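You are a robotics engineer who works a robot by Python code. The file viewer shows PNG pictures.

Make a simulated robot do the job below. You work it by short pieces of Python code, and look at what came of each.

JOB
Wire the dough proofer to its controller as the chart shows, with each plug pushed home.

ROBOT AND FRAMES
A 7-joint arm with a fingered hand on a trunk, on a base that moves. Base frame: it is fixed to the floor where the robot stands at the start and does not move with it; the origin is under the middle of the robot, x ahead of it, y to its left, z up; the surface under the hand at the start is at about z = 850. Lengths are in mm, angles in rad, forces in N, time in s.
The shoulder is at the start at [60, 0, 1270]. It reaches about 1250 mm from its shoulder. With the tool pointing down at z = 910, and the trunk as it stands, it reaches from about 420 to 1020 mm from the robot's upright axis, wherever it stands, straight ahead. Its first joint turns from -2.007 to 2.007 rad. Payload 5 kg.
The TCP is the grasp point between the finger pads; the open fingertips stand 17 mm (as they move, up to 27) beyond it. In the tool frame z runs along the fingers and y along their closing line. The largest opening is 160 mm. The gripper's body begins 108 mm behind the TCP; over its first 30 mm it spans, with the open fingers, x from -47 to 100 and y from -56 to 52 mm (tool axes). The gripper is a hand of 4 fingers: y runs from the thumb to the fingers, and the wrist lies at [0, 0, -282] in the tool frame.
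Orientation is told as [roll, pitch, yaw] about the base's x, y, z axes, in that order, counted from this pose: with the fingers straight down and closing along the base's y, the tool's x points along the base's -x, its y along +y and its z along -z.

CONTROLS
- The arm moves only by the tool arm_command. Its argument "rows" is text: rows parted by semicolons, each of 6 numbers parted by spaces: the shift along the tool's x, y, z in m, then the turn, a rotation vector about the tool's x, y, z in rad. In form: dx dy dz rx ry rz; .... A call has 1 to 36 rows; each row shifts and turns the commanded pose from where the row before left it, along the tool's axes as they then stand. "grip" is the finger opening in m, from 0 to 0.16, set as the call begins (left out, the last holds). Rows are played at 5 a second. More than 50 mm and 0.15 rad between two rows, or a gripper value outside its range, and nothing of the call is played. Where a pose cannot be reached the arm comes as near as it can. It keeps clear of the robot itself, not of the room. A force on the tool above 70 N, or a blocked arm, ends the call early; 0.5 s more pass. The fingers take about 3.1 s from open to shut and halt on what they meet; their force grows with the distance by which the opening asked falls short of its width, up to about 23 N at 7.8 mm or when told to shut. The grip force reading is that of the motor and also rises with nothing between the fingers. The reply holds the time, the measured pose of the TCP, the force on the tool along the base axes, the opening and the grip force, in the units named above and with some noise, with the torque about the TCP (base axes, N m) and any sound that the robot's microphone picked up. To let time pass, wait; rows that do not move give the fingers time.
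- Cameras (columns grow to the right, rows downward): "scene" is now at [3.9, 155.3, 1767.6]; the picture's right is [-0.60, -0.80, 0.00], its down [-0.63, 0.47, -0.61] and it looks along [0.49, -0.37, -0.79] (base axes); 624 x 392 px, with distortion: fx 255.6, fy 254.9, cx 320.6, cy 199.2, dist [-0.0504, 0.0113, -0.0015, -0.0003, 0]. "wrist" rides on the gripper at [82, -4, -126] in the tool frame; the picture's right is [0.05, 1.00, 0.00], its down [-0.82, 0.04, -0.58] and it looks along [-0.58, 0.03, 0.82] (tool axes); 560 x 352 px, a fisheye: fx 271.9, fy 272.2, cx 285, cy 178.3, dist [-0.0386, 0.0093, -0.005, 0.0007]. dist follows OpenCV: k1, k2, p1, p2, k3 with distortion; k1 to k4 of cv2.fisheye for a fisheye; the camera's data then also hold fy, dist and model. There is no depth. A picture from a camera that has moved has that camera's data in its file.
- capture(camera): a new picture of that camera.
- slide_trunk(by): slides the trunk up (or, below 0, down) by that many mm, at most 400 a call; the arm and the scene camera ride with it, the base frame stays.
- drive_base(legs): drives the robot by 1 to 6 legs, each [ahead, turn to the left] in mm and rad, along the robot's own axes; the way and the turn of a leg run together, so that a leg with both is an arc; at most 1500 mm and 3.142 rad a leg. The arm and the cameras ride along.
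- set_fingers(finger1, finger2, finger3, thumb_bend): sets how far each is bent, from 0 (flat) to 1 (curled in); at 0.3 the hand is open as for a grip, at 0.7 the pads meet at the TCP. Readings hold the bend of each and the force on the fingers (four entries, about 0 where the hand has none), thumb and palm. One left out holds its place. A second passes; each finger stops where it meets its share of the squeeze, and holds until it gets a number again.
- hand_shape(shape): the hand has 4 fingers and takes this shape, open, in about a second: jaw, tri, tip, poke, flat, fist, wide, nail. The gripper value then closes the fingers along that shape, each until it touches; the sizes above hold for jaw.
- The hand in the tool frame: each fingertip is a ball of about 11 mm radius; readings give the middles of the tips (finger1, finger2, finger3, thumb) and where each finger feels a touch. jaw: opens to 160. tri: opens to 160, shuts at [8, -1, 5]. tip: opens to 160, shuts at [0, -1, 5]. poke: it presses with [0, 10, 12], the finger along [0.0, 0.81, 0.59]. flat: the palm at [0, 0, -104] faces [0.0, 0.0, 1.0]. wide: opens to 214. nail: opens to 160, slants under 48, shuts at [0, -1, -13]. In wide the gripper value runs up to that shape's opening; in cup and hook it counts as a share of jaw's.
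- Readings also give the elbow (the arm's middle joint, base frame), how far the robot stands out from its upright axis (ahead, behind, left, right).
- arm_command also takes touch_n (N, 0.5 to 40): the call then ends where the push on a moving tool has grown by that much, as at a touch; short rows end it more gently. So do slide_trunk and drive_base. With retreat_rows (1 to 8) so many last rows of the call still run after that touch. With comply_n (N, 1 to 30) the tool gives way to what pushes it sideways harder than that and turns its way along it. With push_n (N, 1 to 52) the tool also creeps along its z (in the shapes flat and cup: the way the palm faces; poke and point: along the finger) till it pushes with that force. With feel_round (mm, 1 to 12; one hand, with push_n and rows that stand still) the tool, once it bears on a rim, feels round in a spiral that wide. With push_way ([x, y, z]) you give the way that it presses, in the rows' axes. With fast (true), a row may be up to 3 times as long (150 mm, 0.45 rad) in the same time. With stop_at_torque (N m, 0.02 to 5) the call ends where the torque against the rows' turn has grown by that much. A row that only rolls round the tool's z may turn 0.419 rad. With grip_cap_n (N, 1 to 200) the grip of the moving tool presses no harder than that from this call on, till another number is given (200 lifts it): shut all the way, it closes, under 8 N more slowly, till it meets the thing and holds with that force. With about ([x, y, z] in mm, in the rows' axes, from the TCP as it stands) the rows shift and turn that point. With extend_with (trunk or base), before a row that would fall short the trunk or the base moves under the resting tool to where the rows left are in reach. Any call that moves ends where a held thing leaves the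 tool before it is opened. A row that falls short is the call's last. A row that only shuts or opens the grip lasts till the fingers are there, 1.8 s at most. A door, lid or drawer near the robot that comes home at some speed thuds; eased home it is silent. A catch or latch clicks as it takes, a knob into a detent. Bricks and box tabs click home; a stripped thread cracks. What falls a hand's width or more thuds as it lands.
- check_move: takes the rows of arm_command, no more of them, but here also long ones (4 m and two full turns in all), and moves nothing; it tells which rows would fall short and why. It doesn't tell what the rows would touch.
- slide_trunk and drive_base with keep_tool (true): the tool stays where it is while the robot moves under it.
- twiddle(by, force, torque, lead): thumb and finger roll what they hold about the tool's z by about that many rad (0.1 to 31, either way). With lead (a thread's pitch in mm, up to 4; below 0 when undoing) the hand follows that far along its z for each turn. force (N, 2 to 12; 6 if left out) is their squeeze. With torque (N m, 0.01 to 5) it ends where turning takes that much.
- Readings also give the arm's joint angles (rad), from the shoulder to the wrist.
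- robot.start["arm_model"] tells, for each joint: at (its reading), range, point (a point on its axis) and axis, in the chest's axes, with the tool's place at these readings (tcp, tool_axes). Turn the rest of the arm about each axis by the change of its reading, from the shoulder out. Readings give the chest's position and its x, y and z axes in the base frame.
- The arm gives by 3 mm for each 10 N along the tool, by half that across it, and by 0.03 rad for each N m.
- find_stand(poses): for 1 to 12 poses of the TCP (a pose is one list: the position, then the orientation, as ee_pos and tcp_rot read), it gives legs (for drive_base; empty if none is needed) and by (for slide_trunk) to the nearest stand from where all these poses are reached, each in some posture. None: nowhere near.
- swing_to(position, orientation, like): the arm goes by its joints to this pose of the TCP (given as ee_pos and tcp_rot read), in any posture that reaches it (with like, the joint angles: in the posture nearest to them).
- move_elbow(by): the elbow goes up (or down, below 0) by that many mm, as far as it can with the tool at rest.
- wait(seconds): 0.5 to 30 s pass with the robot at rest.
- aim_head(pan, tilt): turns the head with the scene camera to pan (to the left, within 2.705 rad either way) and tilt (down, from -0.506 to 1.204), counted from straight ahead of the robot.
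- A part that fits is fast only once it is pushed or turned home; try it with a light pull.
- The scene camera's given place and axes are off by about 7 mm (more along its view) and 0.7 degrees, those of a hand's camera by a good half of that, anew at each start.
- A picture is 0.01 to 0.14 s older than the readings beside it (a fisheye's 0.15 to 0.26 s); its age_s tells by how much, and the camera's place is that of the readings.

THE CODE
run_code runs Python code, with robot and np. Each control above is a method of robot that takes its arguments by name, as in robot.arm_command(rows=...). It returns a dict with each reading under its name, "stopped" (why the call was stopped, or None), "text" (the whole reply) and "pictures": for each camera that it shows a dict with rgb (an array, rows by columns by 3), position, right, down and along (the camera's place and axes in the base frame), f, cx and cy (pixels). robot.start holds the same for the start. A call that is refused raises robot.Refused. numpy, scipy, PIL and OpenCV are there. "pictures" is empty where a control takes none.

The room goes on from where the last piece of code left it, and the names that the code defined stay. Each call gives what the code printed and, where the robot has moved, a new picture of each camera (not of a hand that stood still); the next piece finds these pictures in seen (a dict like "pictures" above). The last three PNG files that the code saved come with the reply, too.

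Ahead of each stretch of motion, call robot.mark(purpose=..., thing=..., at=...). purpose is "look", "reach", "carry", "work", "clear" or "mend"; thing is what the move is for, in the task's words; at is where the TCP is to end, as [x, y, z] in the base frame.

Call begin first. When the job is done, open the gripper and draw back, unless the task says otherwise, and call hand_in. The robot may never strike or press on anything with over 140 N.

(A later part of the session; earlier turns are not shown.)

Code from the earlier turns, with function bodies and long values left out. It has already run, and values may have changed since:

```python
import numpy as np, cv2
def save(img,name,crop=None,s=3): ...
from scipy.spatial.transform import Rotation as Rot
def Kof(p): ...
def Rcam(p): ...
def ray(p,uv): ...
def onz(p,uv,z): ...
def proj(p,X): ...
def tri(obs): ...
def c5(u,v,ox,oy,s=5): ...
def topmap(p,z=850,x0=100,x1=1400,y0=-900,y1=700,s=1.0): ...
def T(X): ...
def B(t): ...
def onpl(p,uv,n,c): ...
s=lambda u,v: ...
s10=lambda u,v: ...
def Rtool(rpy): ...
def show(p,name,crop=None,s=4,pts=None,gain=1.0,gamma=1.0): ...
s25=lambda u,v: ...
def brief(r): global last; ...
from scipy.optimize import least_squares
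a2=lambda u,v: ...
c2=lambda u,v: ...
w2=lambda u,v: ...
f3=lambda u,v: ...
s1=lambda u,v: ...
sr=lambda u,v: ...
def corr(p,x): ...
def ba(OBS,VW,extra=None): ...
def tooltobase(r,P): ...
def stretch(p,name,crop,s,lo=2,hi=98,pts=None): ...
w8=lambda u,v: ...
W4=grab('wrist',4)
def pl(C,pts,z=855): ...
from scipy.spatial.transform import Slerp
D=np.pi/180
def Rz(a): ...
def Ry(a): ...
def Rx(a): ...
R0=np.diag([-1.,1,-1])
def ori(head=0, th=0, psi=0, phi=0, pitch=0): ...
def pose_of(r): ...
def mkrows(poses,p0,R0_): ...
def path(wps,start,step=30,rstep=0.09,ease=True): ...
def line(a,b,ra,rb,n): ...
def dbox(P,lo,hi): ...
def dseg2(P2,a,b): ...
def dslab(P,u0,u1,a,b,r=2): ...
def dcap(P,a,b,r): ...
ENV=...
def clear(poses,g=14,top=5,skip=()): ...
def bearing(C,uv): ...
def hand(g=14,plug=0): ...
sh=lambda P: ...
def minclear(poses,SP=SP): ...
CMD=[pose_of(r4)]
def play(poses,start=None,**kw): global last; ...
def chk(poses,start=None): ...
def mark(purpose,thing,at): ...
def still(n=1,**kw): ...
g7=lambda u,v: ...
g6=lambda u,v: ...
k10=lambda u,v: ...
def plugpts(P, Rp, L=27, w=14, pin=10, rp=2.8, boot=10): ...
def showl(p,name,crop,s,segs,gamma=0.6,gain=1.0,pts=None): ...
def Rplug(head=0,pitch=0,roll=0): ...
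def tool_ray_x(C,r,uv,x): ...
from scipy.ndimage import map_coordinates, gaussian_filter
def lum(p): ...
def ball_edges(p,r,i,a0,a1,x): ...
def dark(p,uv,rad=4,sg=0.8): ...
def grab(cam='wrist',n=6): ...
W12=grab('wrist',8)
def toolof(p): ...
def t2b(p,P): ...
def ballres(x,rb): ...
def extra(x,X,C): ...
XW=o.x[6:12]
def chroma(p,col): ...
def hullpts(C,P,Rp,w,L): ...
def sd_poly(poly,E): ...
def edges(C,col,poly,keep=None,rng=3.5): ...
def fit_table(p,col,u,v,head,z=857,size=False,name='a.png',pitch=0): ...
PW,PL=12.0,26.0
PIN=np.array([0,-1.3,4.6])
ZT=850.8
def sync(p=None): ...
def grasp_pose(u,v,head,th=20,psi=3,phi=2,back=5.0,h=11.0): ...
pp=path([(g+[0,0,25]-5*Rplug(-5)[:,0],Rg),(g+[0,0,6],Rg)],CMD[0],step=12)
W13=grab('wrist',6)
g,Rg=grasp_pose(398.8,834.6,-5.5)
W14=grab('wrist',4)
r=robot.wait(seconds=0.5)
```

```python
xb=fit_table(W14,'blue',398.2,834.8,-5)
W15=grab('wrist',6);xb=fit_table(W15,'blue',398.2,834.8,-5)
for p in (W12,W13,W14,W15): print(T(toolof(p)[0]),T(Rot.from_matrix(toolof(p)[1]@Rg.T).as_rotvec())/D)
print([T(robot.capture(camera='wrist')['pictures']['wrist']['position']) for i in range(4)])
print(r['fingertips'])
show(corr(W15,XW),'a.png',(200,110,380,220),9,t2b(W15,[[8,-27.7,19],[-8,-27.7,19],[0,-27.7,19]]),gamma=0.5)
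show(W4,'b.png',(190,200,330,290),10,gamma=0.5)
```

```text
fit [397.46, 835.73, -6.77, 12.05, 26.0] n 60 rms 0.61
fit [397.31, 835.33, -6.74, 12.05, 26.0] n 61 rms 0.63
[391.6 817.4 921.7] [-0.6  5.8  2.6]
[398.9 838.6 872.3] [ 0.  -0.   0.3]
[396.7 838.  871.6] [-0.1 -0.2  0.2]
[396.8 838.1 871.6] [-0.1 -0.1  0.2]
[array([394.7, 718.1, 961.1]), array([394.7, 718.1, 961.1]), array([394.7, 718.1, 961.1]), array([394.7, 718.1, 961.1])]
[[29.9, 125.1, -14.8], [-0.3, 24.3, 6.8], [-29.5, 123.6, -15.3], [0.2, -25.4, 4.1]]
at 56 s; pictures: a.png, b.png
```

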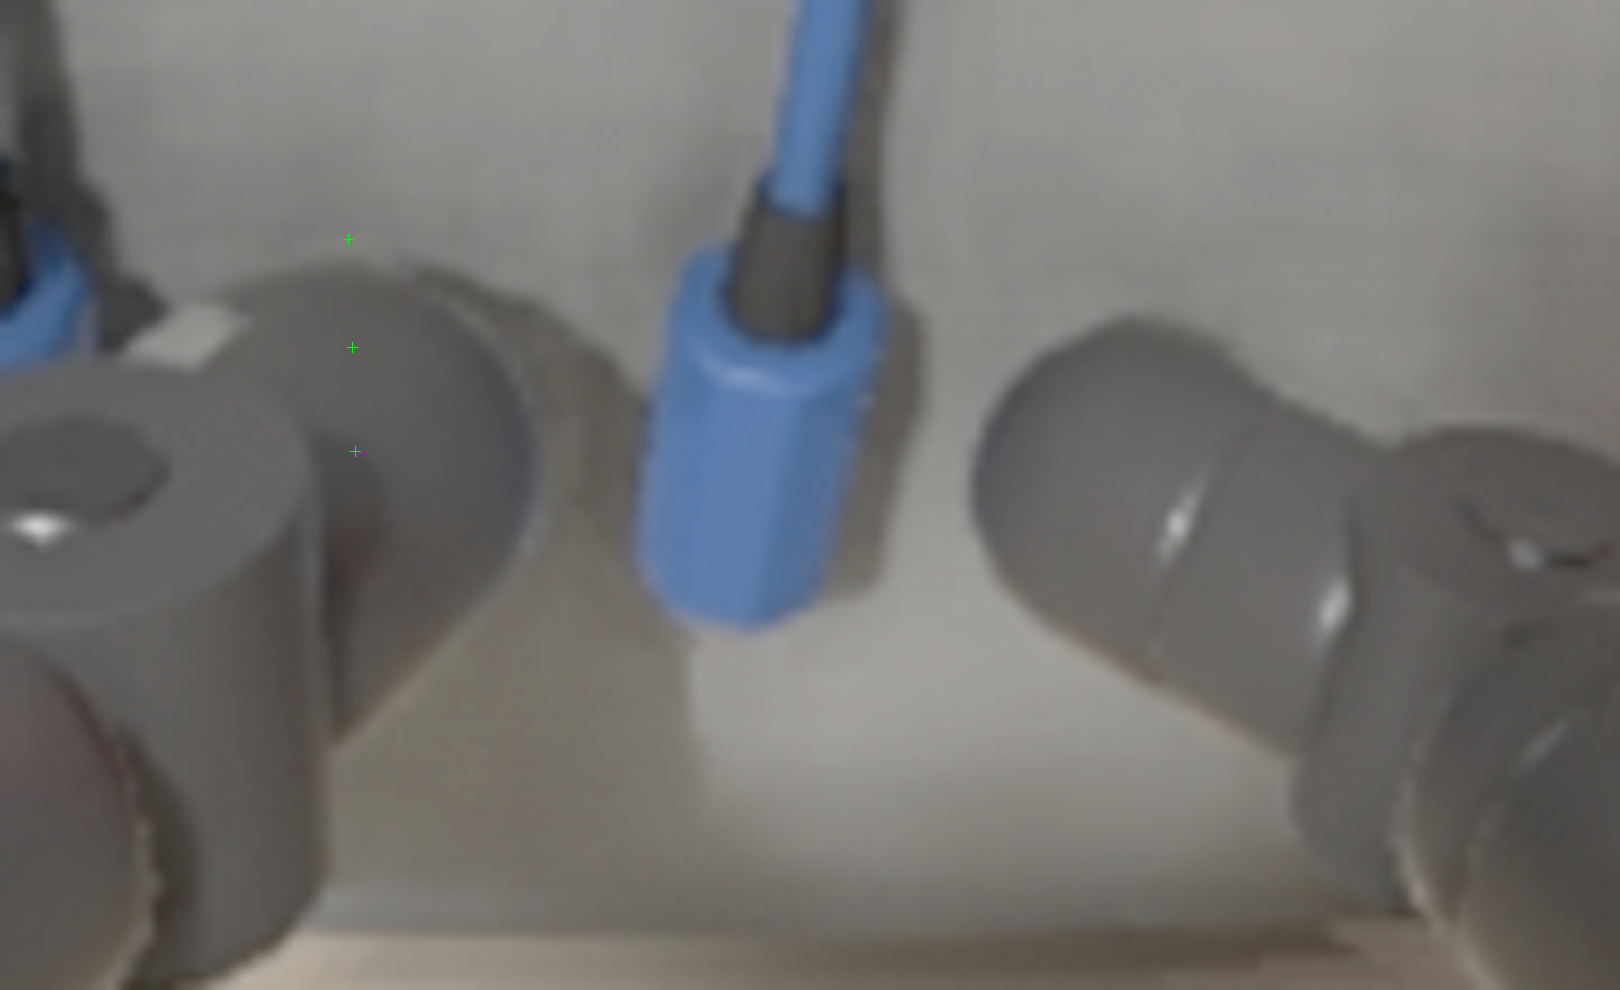

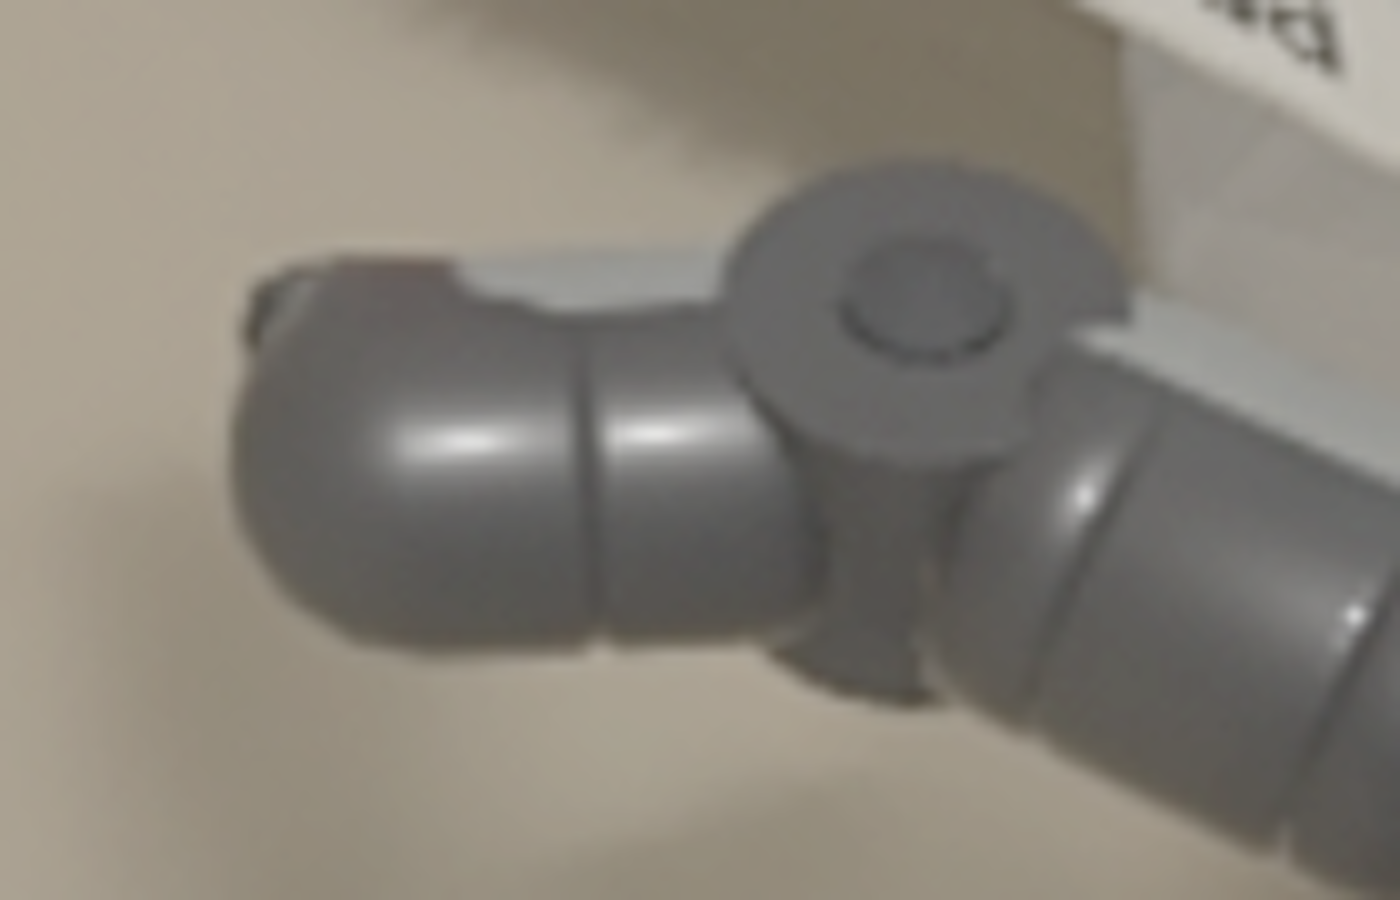

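```python
mark('mend','blue plug: change to the nail pinch',T(g)+[0,0,45])
CMD[0]=((toolof(W15)[0]+np.array(r['ee_pos']))/2,toolof(W15)[1])
g2,Rg=grasp_pose(398.2,835,-6,th=11,psi=4,phi=4)
r=play(path([(g2+[0,0,42],Rg)],CMD[0],step=16))
r=robot.hand_shape(shape='nail');print(r['fingertips'],r['finger_gap'])
r=still(8,grip=0.024);print(r['fingertips'],r['bend'])
W16=grab('wrist',6)
show(corr(W16,XW),'a.png',(100,100,460,300),4.5,t2b(W16,r['fingertips']),gamma=0.5)
```

```text
t 57.2 stop None | T [398.9 838.1 908.1] err [ 0.2 -1.  -0.3] [0.2 0.2 0.1] | F [ 0.1 -0.6  0.1] M [-21.4 -33.8  10. ] gap 27.5 gf 0.1 [0.0, 0.0, 0.0, 0.0, 0.1, 0.1] {}
[[29.9, 125.1, -14.8], [0.0, 88.7, 7.9], [-29.5, 123.6, -15.3], [-0.2, -89.6, 6.2]] 159.5
t 62.5 stop None | T [398.5 839.2 908. ] err [-0.2  0.1 -0.4] [0.1 0.2 0.1] | F [-0.4 -0.1  0. ] M [-16.9  10.7  30. ] gap 23.7 gf 0.1 [0.1, 0.1, 0.1, 0.0, 0.0, 0.0] {}
[[29.9, 125.1, -14.8], [-0.7, 22.7, -10.9], [-29.7, 124.8, -14.6], [0.4, -23.6, -14.2]] [0.01, 0.69, 0.01, 0.55]
at 63 s; pictures: scene, wrist, a.png
```

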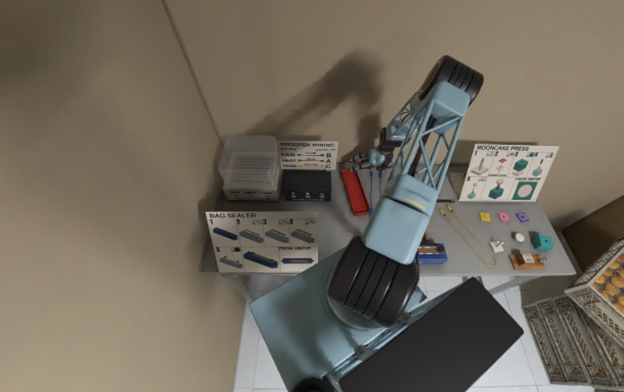

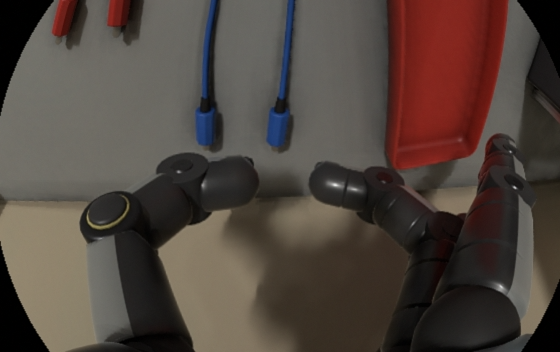

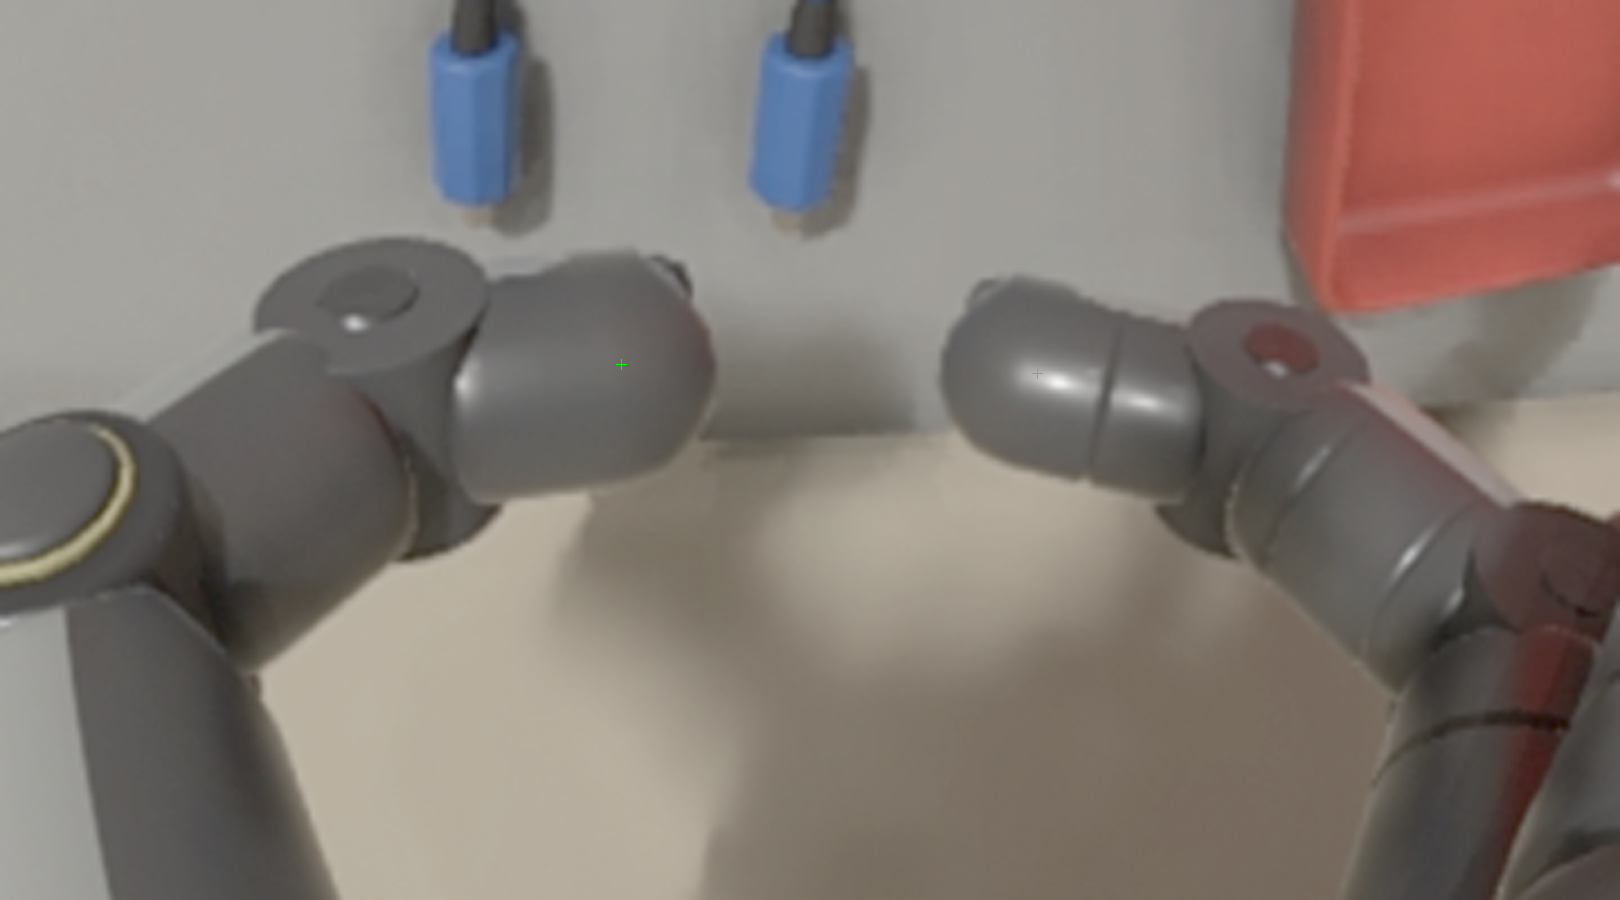

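```python
CW16=corr(W16,XW)
def tool_ray_x(p,uv,x):
    C=corr(p,XW);q,R=toolof(p);o=R.T@(C['position']-q);d=R.T@ray(C,uv);return o+d*(x-o[0])/d[0]
k45=lambda u,v:c5(u,v,100,100,4.5)
for n,uv,x in [('th dist hub',(370,293),14),('th hub L',(256,315),13),('th hub R',(487,290),13),('th hub top',(390,238),13),('th mid',(40,495),17),('f2 dist hub',(1282,348),12.5),('f2 hub L',(1188,335),12),('f2 hub R',(1367,372),12),('f2 hub top',(1255,300),12),('f2 mid',(1585,578),13),('th nail',(688,275),7.5),('th nail top',(660,257),7.5),('f2 nail',(968,295),7),('f2 nail top',(995,279),7)]: print(n,tool_ray_x(W16,k45(*uv),x))
xb1=fit_table(W16,'blue',398.2,834.8,-5,size=True)
xb2=fit_table(W16,'blue',349.5,832.5,-4,size=True,name='b.png')
```

```text
th dist hub [ 14.  -47.8 -22.8]
th hub L [ 13.  -59.8 -26. ]
th hub R [ 13.  -36.1 -19.9]
th hub top [ 13.  -49.7 -10.1]
th mid [ 17.  -67.  -59.2]
f2 dist hub [ 12.5  45.3 -23.2]
f2 hub L [ 12.   35.4 -20.9]
f2 hub R [ 12.   54.6 -26.1]
f2 hub top [ 12.   45.4 -13.2]
f2 mid [ 13.   65.9 -58.1]
th nail [  7.5 -16.8  -6.7]
th nail top [  7.5 -20.4  -3.1]
f2 nail [ 7.  14.2 -7.5]
f2 nail top [ 7.  17.7 -3.8]
fit [398.67, 835.17, -6.04, 12.34, 25.44] n 56 rms 0.31
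fit [348.46, 831.13, -8.46, 11.74, 26.25] n 56 rms 0.44
at 63 s; pictures: a.png, b.png
```

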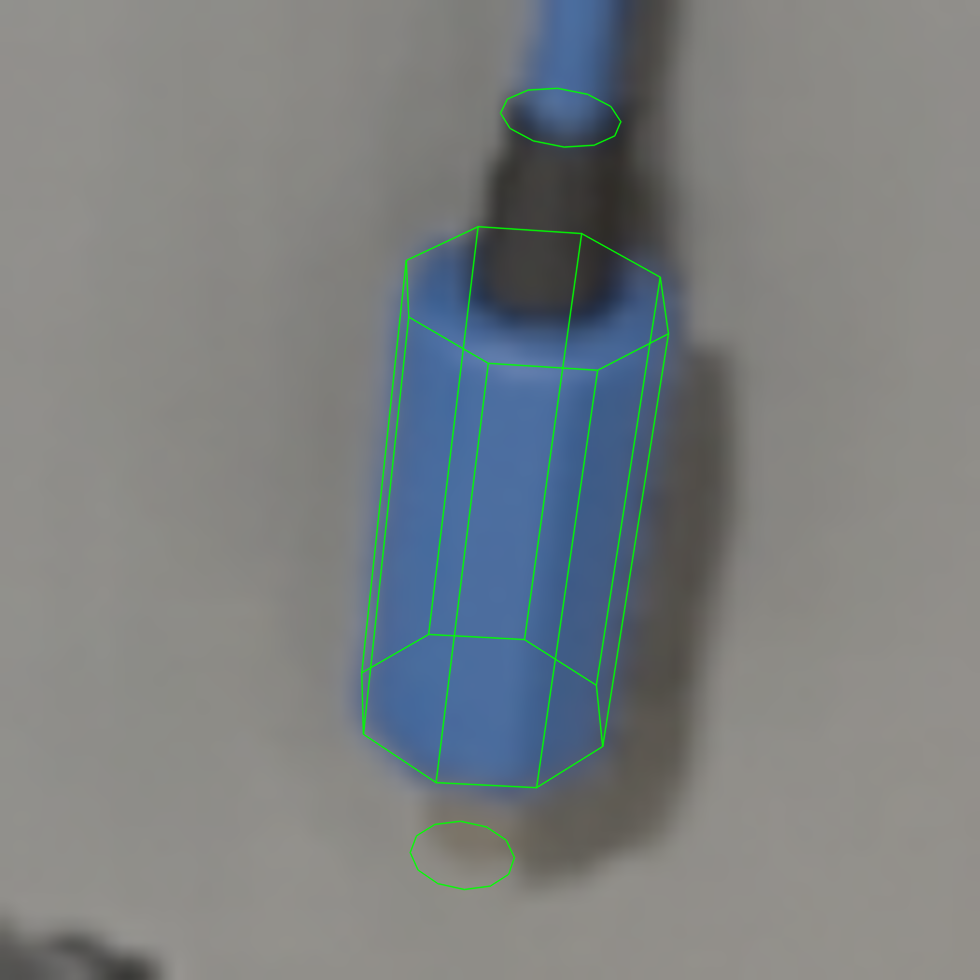

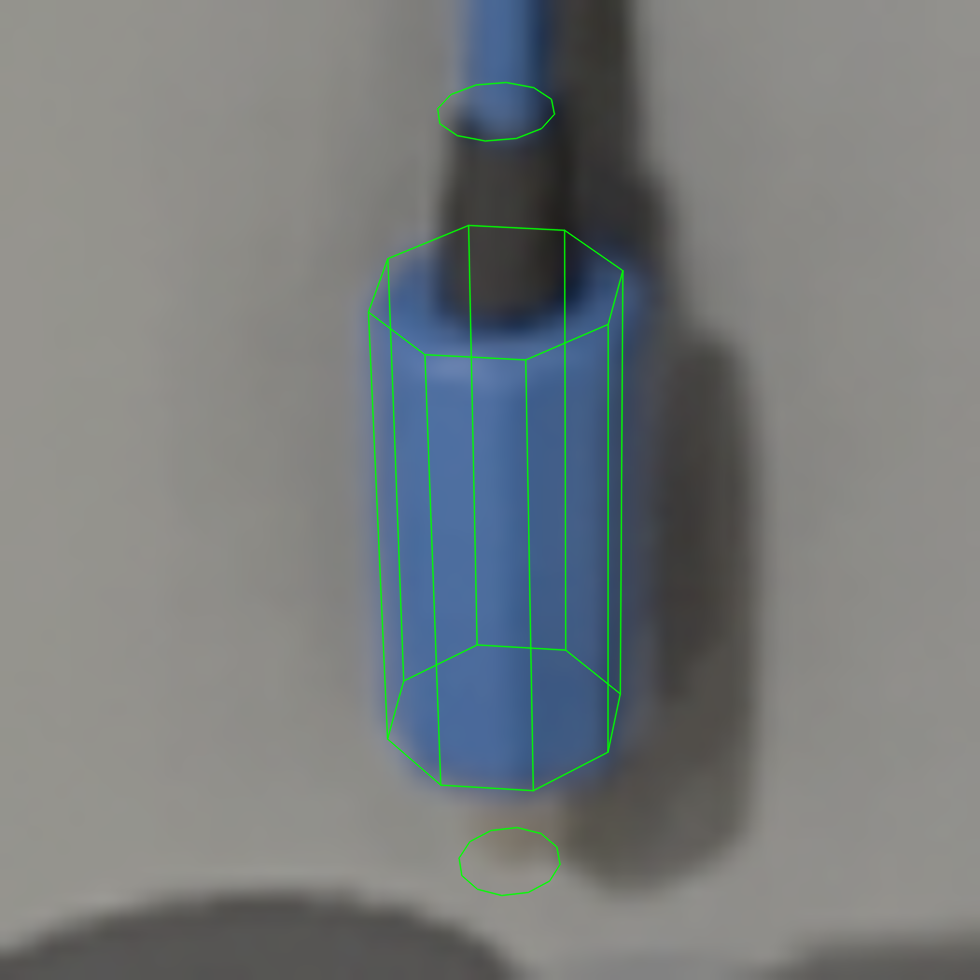

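```python
PW,PL=12.3,25.7
PINN=np.array([0,-0.8,-12.6])
def grasp_pose(u,v,head,th=16,psi=0,phi=4,back=5.5,h=13.4,side=0):
    R=ori(head,th,psi,phi);Rp=Rplug(head);P=B([u,v,ZT+h])+back*Rp[:,0]+side*Rp[:,1]
    P=P-(h-6.2)*np.tan(th*D)*0.6*Rplug(head+psi)[:,0]   # nails stand ahead of the pads when the hand leans
    return P-R@PINN,R
def est(p,r=None):
    q,R=toolof(p);r=r or last
    return (q+np.array(r['ee_pos']))/2,Slerp([0,1],Rot.from_matrix([R,Rtool(r['tcp_rot'])]))(0.5).as_matrix()
print(T(toolof(W16)[0]),T(last['ee_pos']),T(CMD[0][0]))
g,Rg=grasp_pose(398.5,835,-6,th=16,psi=13,phi=3.5,back=6,side=1.5)
mark('reach','blue plug',T(g))
for nm,P_ in (('f1',[30,124.5,-14.8]),('f3',[-30,124.5,-14.8]),('hub',[0,-46,-22.8]),('th',[0,-22,-14.2])): print(nm,T(g+Rg@P_))
sync(W16)
r=play(path([(g+[0,0,22],Rg),(g+[0,0,11],Rg)],CMD[0],step=12),grip=0.021)
W17=grab('wrist',4);print(T(toolof(W17)[0]-g),r['fingertips'])
xb1=fit_table(W17,'blue',398.5,835,-6)
show(corr(W17,XW),'a.png',None,3,t2b(W17,r['fingertips']),gamma=0.5)
```

```text
[399.5 838.4 908.2] [398.5 839.2 908. ] [398.7 839.1 908.4]
f1 [520.2 795.4 865.1]
f3 [526.2 852.6 882.4]
hub [353.5 842.6 871.3]
th [378.1 842.  864.5]
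t 64.2 stop None | T [399.2 844.1 862.4] err [-1.9  0.8 -0.8] [-0.  -0.1  0.1] | F [ 0.4  0.3 -0.2] M [-8.5  5.3 20. ] gap 20.2 gf 0.1 [0.0, 0.0, 0.0, 0.0, 0.1, 0.1] {}
[-0.3  0.8 10.7] [[29.9, 125.1, -14.8], [-0.5, 20.6, -12.4], [-29.7, 124.8, -14.6], [0.4, -23.6, -14.2]]
fit [399.19, 835.28, -5.66, 12.3, 25.7] n 67 rms 0.35
at 64 s; pictures: scene, wrist, a.png
```

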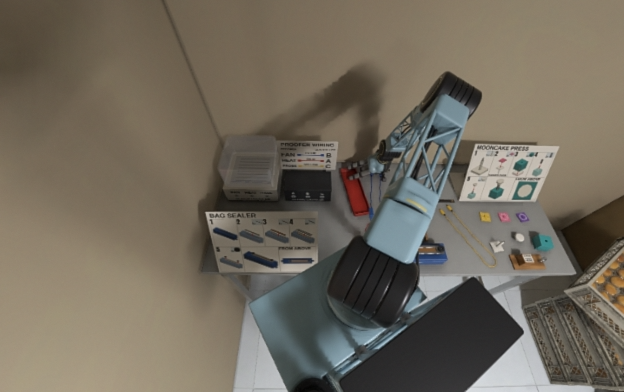

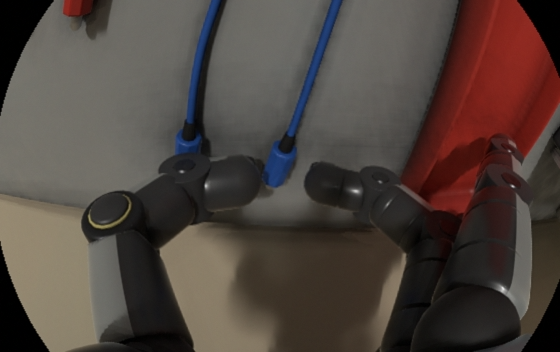

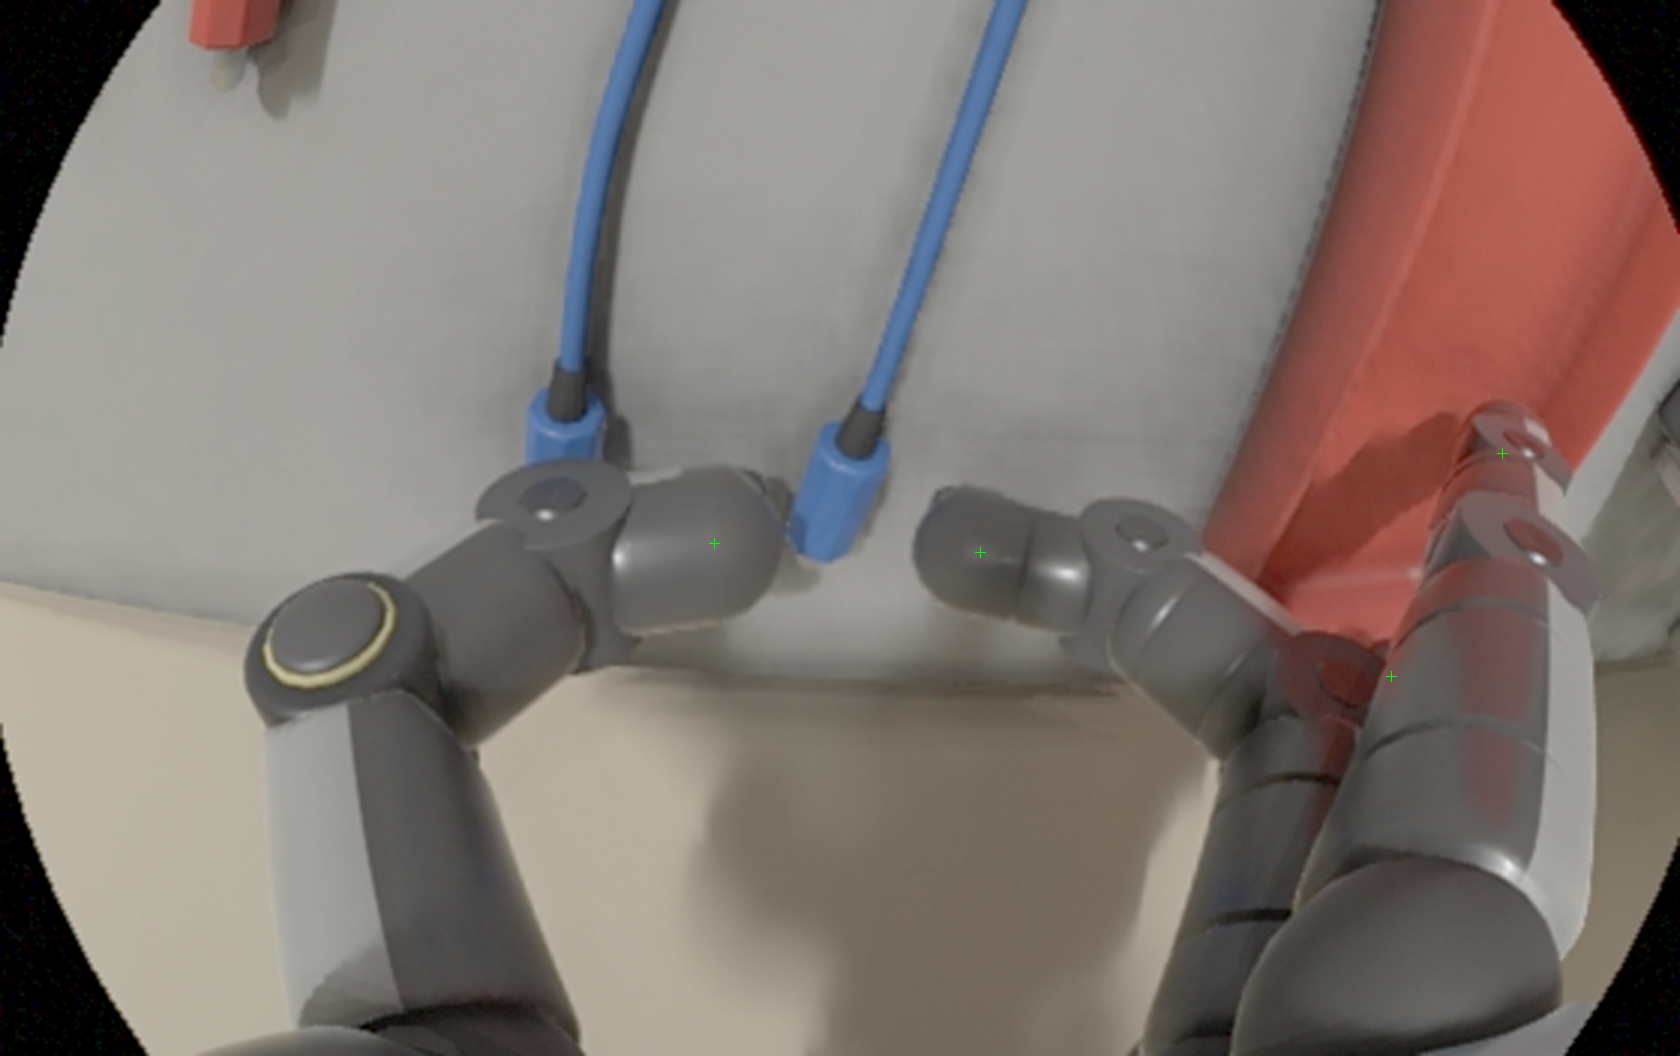

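```python
sync(W17)
g,Rg=grasp_pose(399.2,835.2,-5.7,th=16,psi=12.7,phi=3.5,back=6,side=1.5)
r=play(path([(g+[0,0,-1.5],Rg)],CMD[0],step=1.6,ease=False),touch_n=2.2)
W18=grab('wrist',4);print(T(toolof(W18)[0]-g),r['fingertips'])
show(corr(W18,XW),'a.png',(130,90,440,260),5,gamma=0.5)
```

```text
t 65.5 stop stopped in row 4: the force on the tool changed by as much as was asked; the commanded pose now lies on the row's line, as far along as the tool got | T [399.2 842.3 860.7] err [-2.7 -1.2 10. ] [-0.1 -0.1 -0. ] | F [0.1 0.  1.6] M [ -9.8 -52.9  30. ] gap 20.2 gf 0.0 [0.0, 0.0, 0.0, 0.1, 1.3, 0.1] {'touch': [None, None, None, [5.2, -51.0, -7.9]]}
[-0.8 -1.1  8.1] [[29.9, 125.1, -14.8], [-0.5, 20.6, -12.4], [-29.7, 124.8, -14.6], [0.4, -23.6, -14.2]]
at 65 s; pictures: scene, wrist, a.png
```

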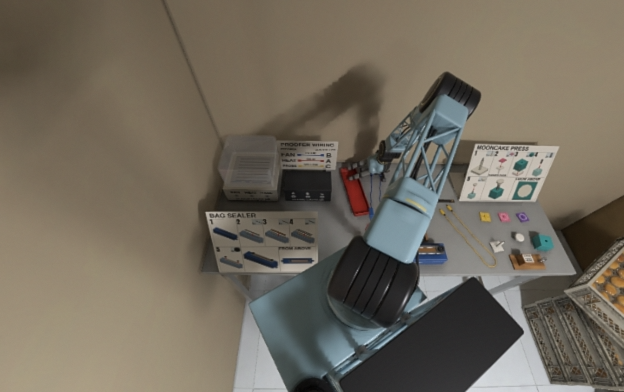

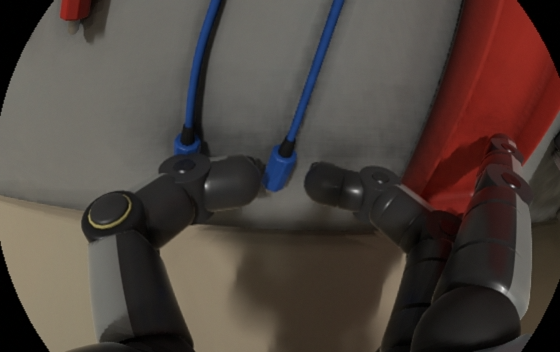

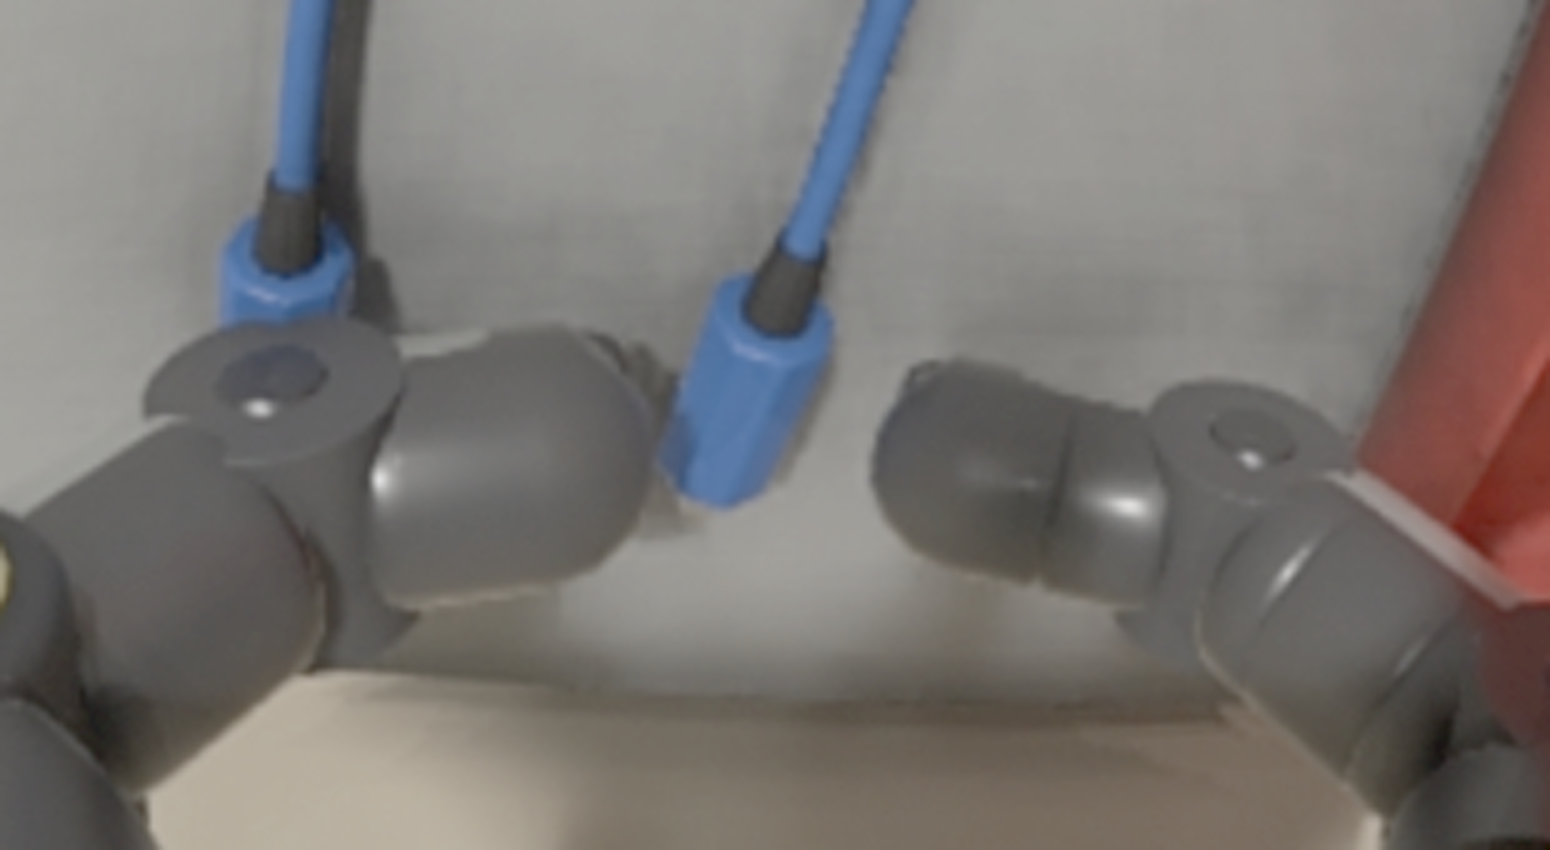

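```python
q,Rq=est(W18);CMD[0]=(q,Rq)
g2,Rg2=grasp_pose(399.2,835.2,-5.7,th=15,psi=12.7,phi=4,back=5.5,side=13.5)
print(T(g2-q))
r=play(path([(q+B([5,0,0]),Rg),(g2+B([-1,0,3.5]),Rg2),(g2+[0,0,-1.5],Rg2)],CMD[0],step=1.7,ease=False),touch_n=2.5)
W19=grab('wrist',4);print(T(toolof(W19)[0]-g2),r['fingertips'])
show(corr(W19,XW),'a.png',(130,90,440,260),5,gamma=0.5)
```

```text
[13.8  1.7 -8.4]
t 68.2 stop None | T [414.  845.9 851.5] err [-0.   1.8  0.8] [ 0.  -0.3 -0. ] | F [ 0.5 -0.3  0.5] M [22.2 -2.2 20. ] gap 20.2 gf 0.1 [0.0, 0.0, 0.0, 0.0, 0.6, 0.1] {'touch': [None, None, None, [6.9, -19.1, -1.4]]}
[ 1.6  1.5 -0.2] [[30.6, 123.5, -14.2], [-0.5, 20.6, -12.4], [-29.7, 124.8, -14.6], [-0.3, -23.4, -13.5]]
at 68 s; pictures: scene, wrist, a.png
```

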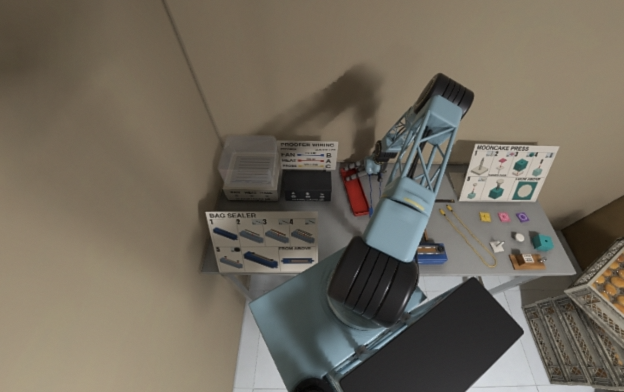

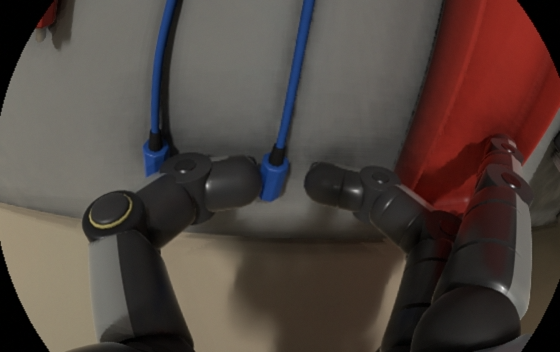

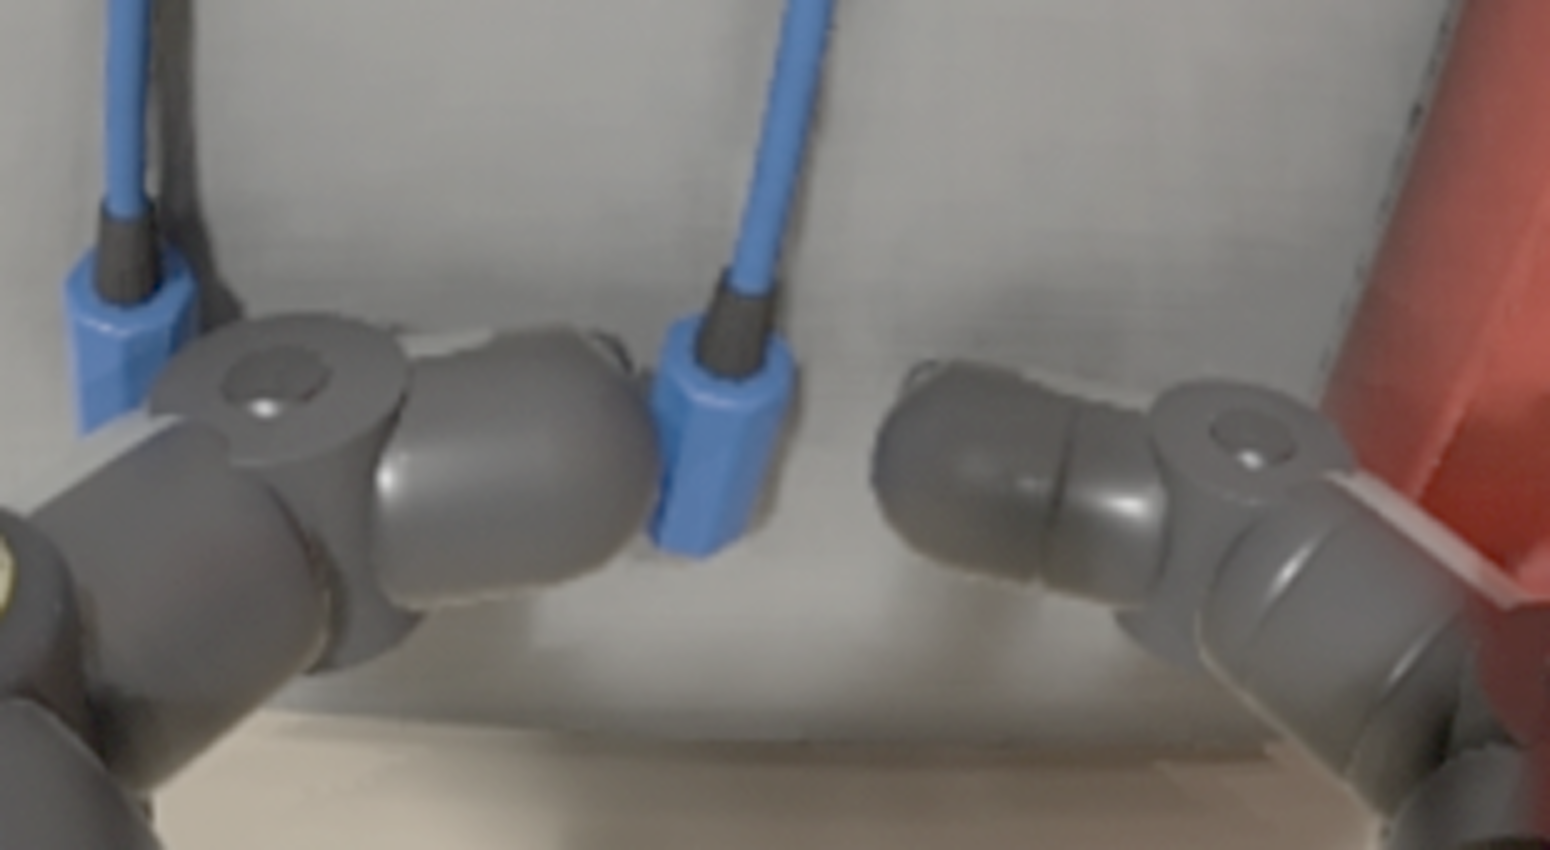

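```python
def fit_hand(p,col,x0,name='a.png',free=(0,1,2,3,4),sig=(3,3,1.0,8,8),fingers=None,show_=True,L=None,w=None,roll=0):
    # plug pose in the tool frame: rear-face centre (x,y,z), psi (hand left of plug), theta (hand leaning back from plug)
    C=corr(p,XW);q,R=toolof(p);x0=np.array(x0,float);x=x0.copy();L=L or PL;w=w or PW
    def pose(x):
        Rp=R@(Rz(x[3]*D)@Ry(-x[4]*D)@R0).T@Rx(roll*D);return q+R@x[:3],Rp
    mk=lambda x:hullpts(C,*pose(x),w,L)
    ft=fingers if fingers is not None else last['fingertips']
    bs=[(proj(C,t2b(p,ft[i])),rr*272/np.linalg.norm(t2b(p,ft[i])-C['position'])) for i,rr in ((1,12),(3,13.2))]
    for it in range(5):
        qq,h=mk(x);P_,Rp=pose(x);bo=proj(C,P_-6*Rp[:,0]);sc=272/np.linalg.norm(P_-C['position'])
        E=edges(C,col,qq[h],lambda m,n:np.linalg.norm(m-bo)>5.2*sc and all(np.linalg.norm(m-c)>rr+1.5 for c,rr in bs))
        def res(y):
            qq,h=mk(y);return np.r_[sd_poly(qq[h],E)/0.5,(y-x0)/np.array(sig)]
        o=least_squares(res,x,loss='soft_l1');x=o.x
    sd_=np.sqrt(np.diag(np.linalg.inv(o.jac.T@o.jac)))
    print('hand fit',np.round(x,2).tolist(),'+-',sd_,'n',len(E),'rms %.2f'%(0.5*np.sqrt(np.mean(o.fun[:-5]**2))))
    P_,Rp=pose(x)
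    if show_:
        c=qq.mean(0).astype(int);showl(C,name,np.array((c[0]-35,c[1]-35,c[0]+35,c[1]+35)),14,plugpts(P_,Rp,L=L,w=w))
    return x,P_,Rp
x=fit_table(W19,'blue',409,836,1)
q,R=toolof(W19);Pt=R.T@(B([x[0],x[1],857])-q);print('rear in tool',Pt,'axis',R.T@Rplug(x[2])[:,0]*100, 'ball along plug',[(t2b(W19,last['fingertips'][i])-B([x[0],x[1],857]))@Rplug(x[2]) for i in (1,3)])
```

```text
fit [408.38, 835.03, -0.21, 12.28, 25.7] n 71 rms 1.23
rear in tool [ 9.5 -5.5 -8.3] axis [-95.6 -12.4  26.4] ball along plug [array([ 5.2, 26.5,  8.3]), array([ 10.2, -17.2,   6.6])]
at 68 s; pictures: a.png
```

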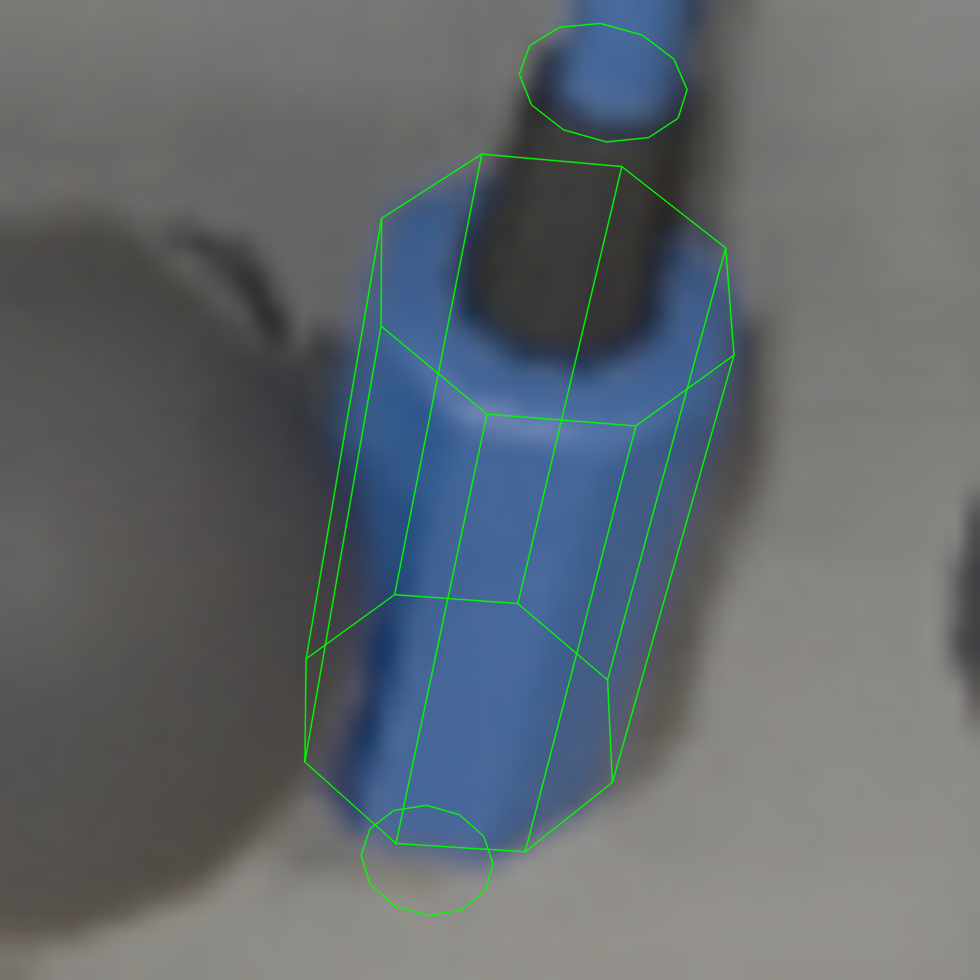

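```python
q,Rq=CMD[0]
r=play([(q+B([-0.8,-1.5,0.6]),Rq),(q+B([-0.8,-3.0,0.4]),Rq),(q+B([-0.8,-3.0,-0.5]),Rq)])
r=still(4,grip=0.0,grip_cap_n=8)
r=robot.wait(seconds=0.5);brief(r);print(r['fingertips'],r['finger forces'],r.get('touch'));last=r
W20=grab('wrist',8)
xh,_,_=fit_hand(W20,'blue',[6.5,-1,-7.5,4,15],sig=(3,3,1,8,0.5))
show(corr(W20,XW),'b.png',(130,90,440,260),5,gamma=0.5)
```

```text
t 69.1 stop None | T [412.6 842.  850.4] err [-0.6  0.9  0.2] [-0.  -0.5 -0.1] | F [1.2 0.3 1.4] M [30.7 -7.6 40. ] gap 20.9 gf 0.0 [0.1, 0.0, 0.0, 0.0, 1.0, 0.0] {'touch': [None, None, None, [7.6, -25.5, -3.2]]}
t 71.1 stop None | T [415.2 842.5 853.3] err [2.  1.5 3.1] [ 0.4  0.7 -0.1] | F [1.6 0.4 5.3] M [269.1 575.2  50. ] gap 7.0 gf 8.2 [5.5, 5.3, 0.1, 0.0, 5.3, 0.1] {'touch': [[32.8, 115.9, 0.2], [0.6, 4.8, -10.1], None, [-0.7, -8.3, -9.4]]}
t 71.7 stop None | T [415.2 842.3 854.5] rpy [0.089, -0.272, -0.465] | F(T) [ 2.  -0.6  7. ] M [0.83, -0.14, -0.02] gap 7.2 gf 8.3
[[29.5, 115.3, -7.5], [0.1, 12.6, -11.8], [-30.5, 95.4, 3.9], [-0.1, -17.2, -14.4]] [7.2, 6.0, 0.3, 0.0, 6.2, 0.1] [[32.8, 114.1, 1.2], [1.1, 5.0, -9.8], [-39.7, 95.9, 6.4], [-0.4, -8.0, -8.0]]
hand fit [4.7, -2.69, -8.12, 3.73, 14.82] +- [0.9 0.6 1.  1.7 0.5] n 20 rms 0.27
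at 72 s; pictures: scene, wrist, a.png, b.png
```

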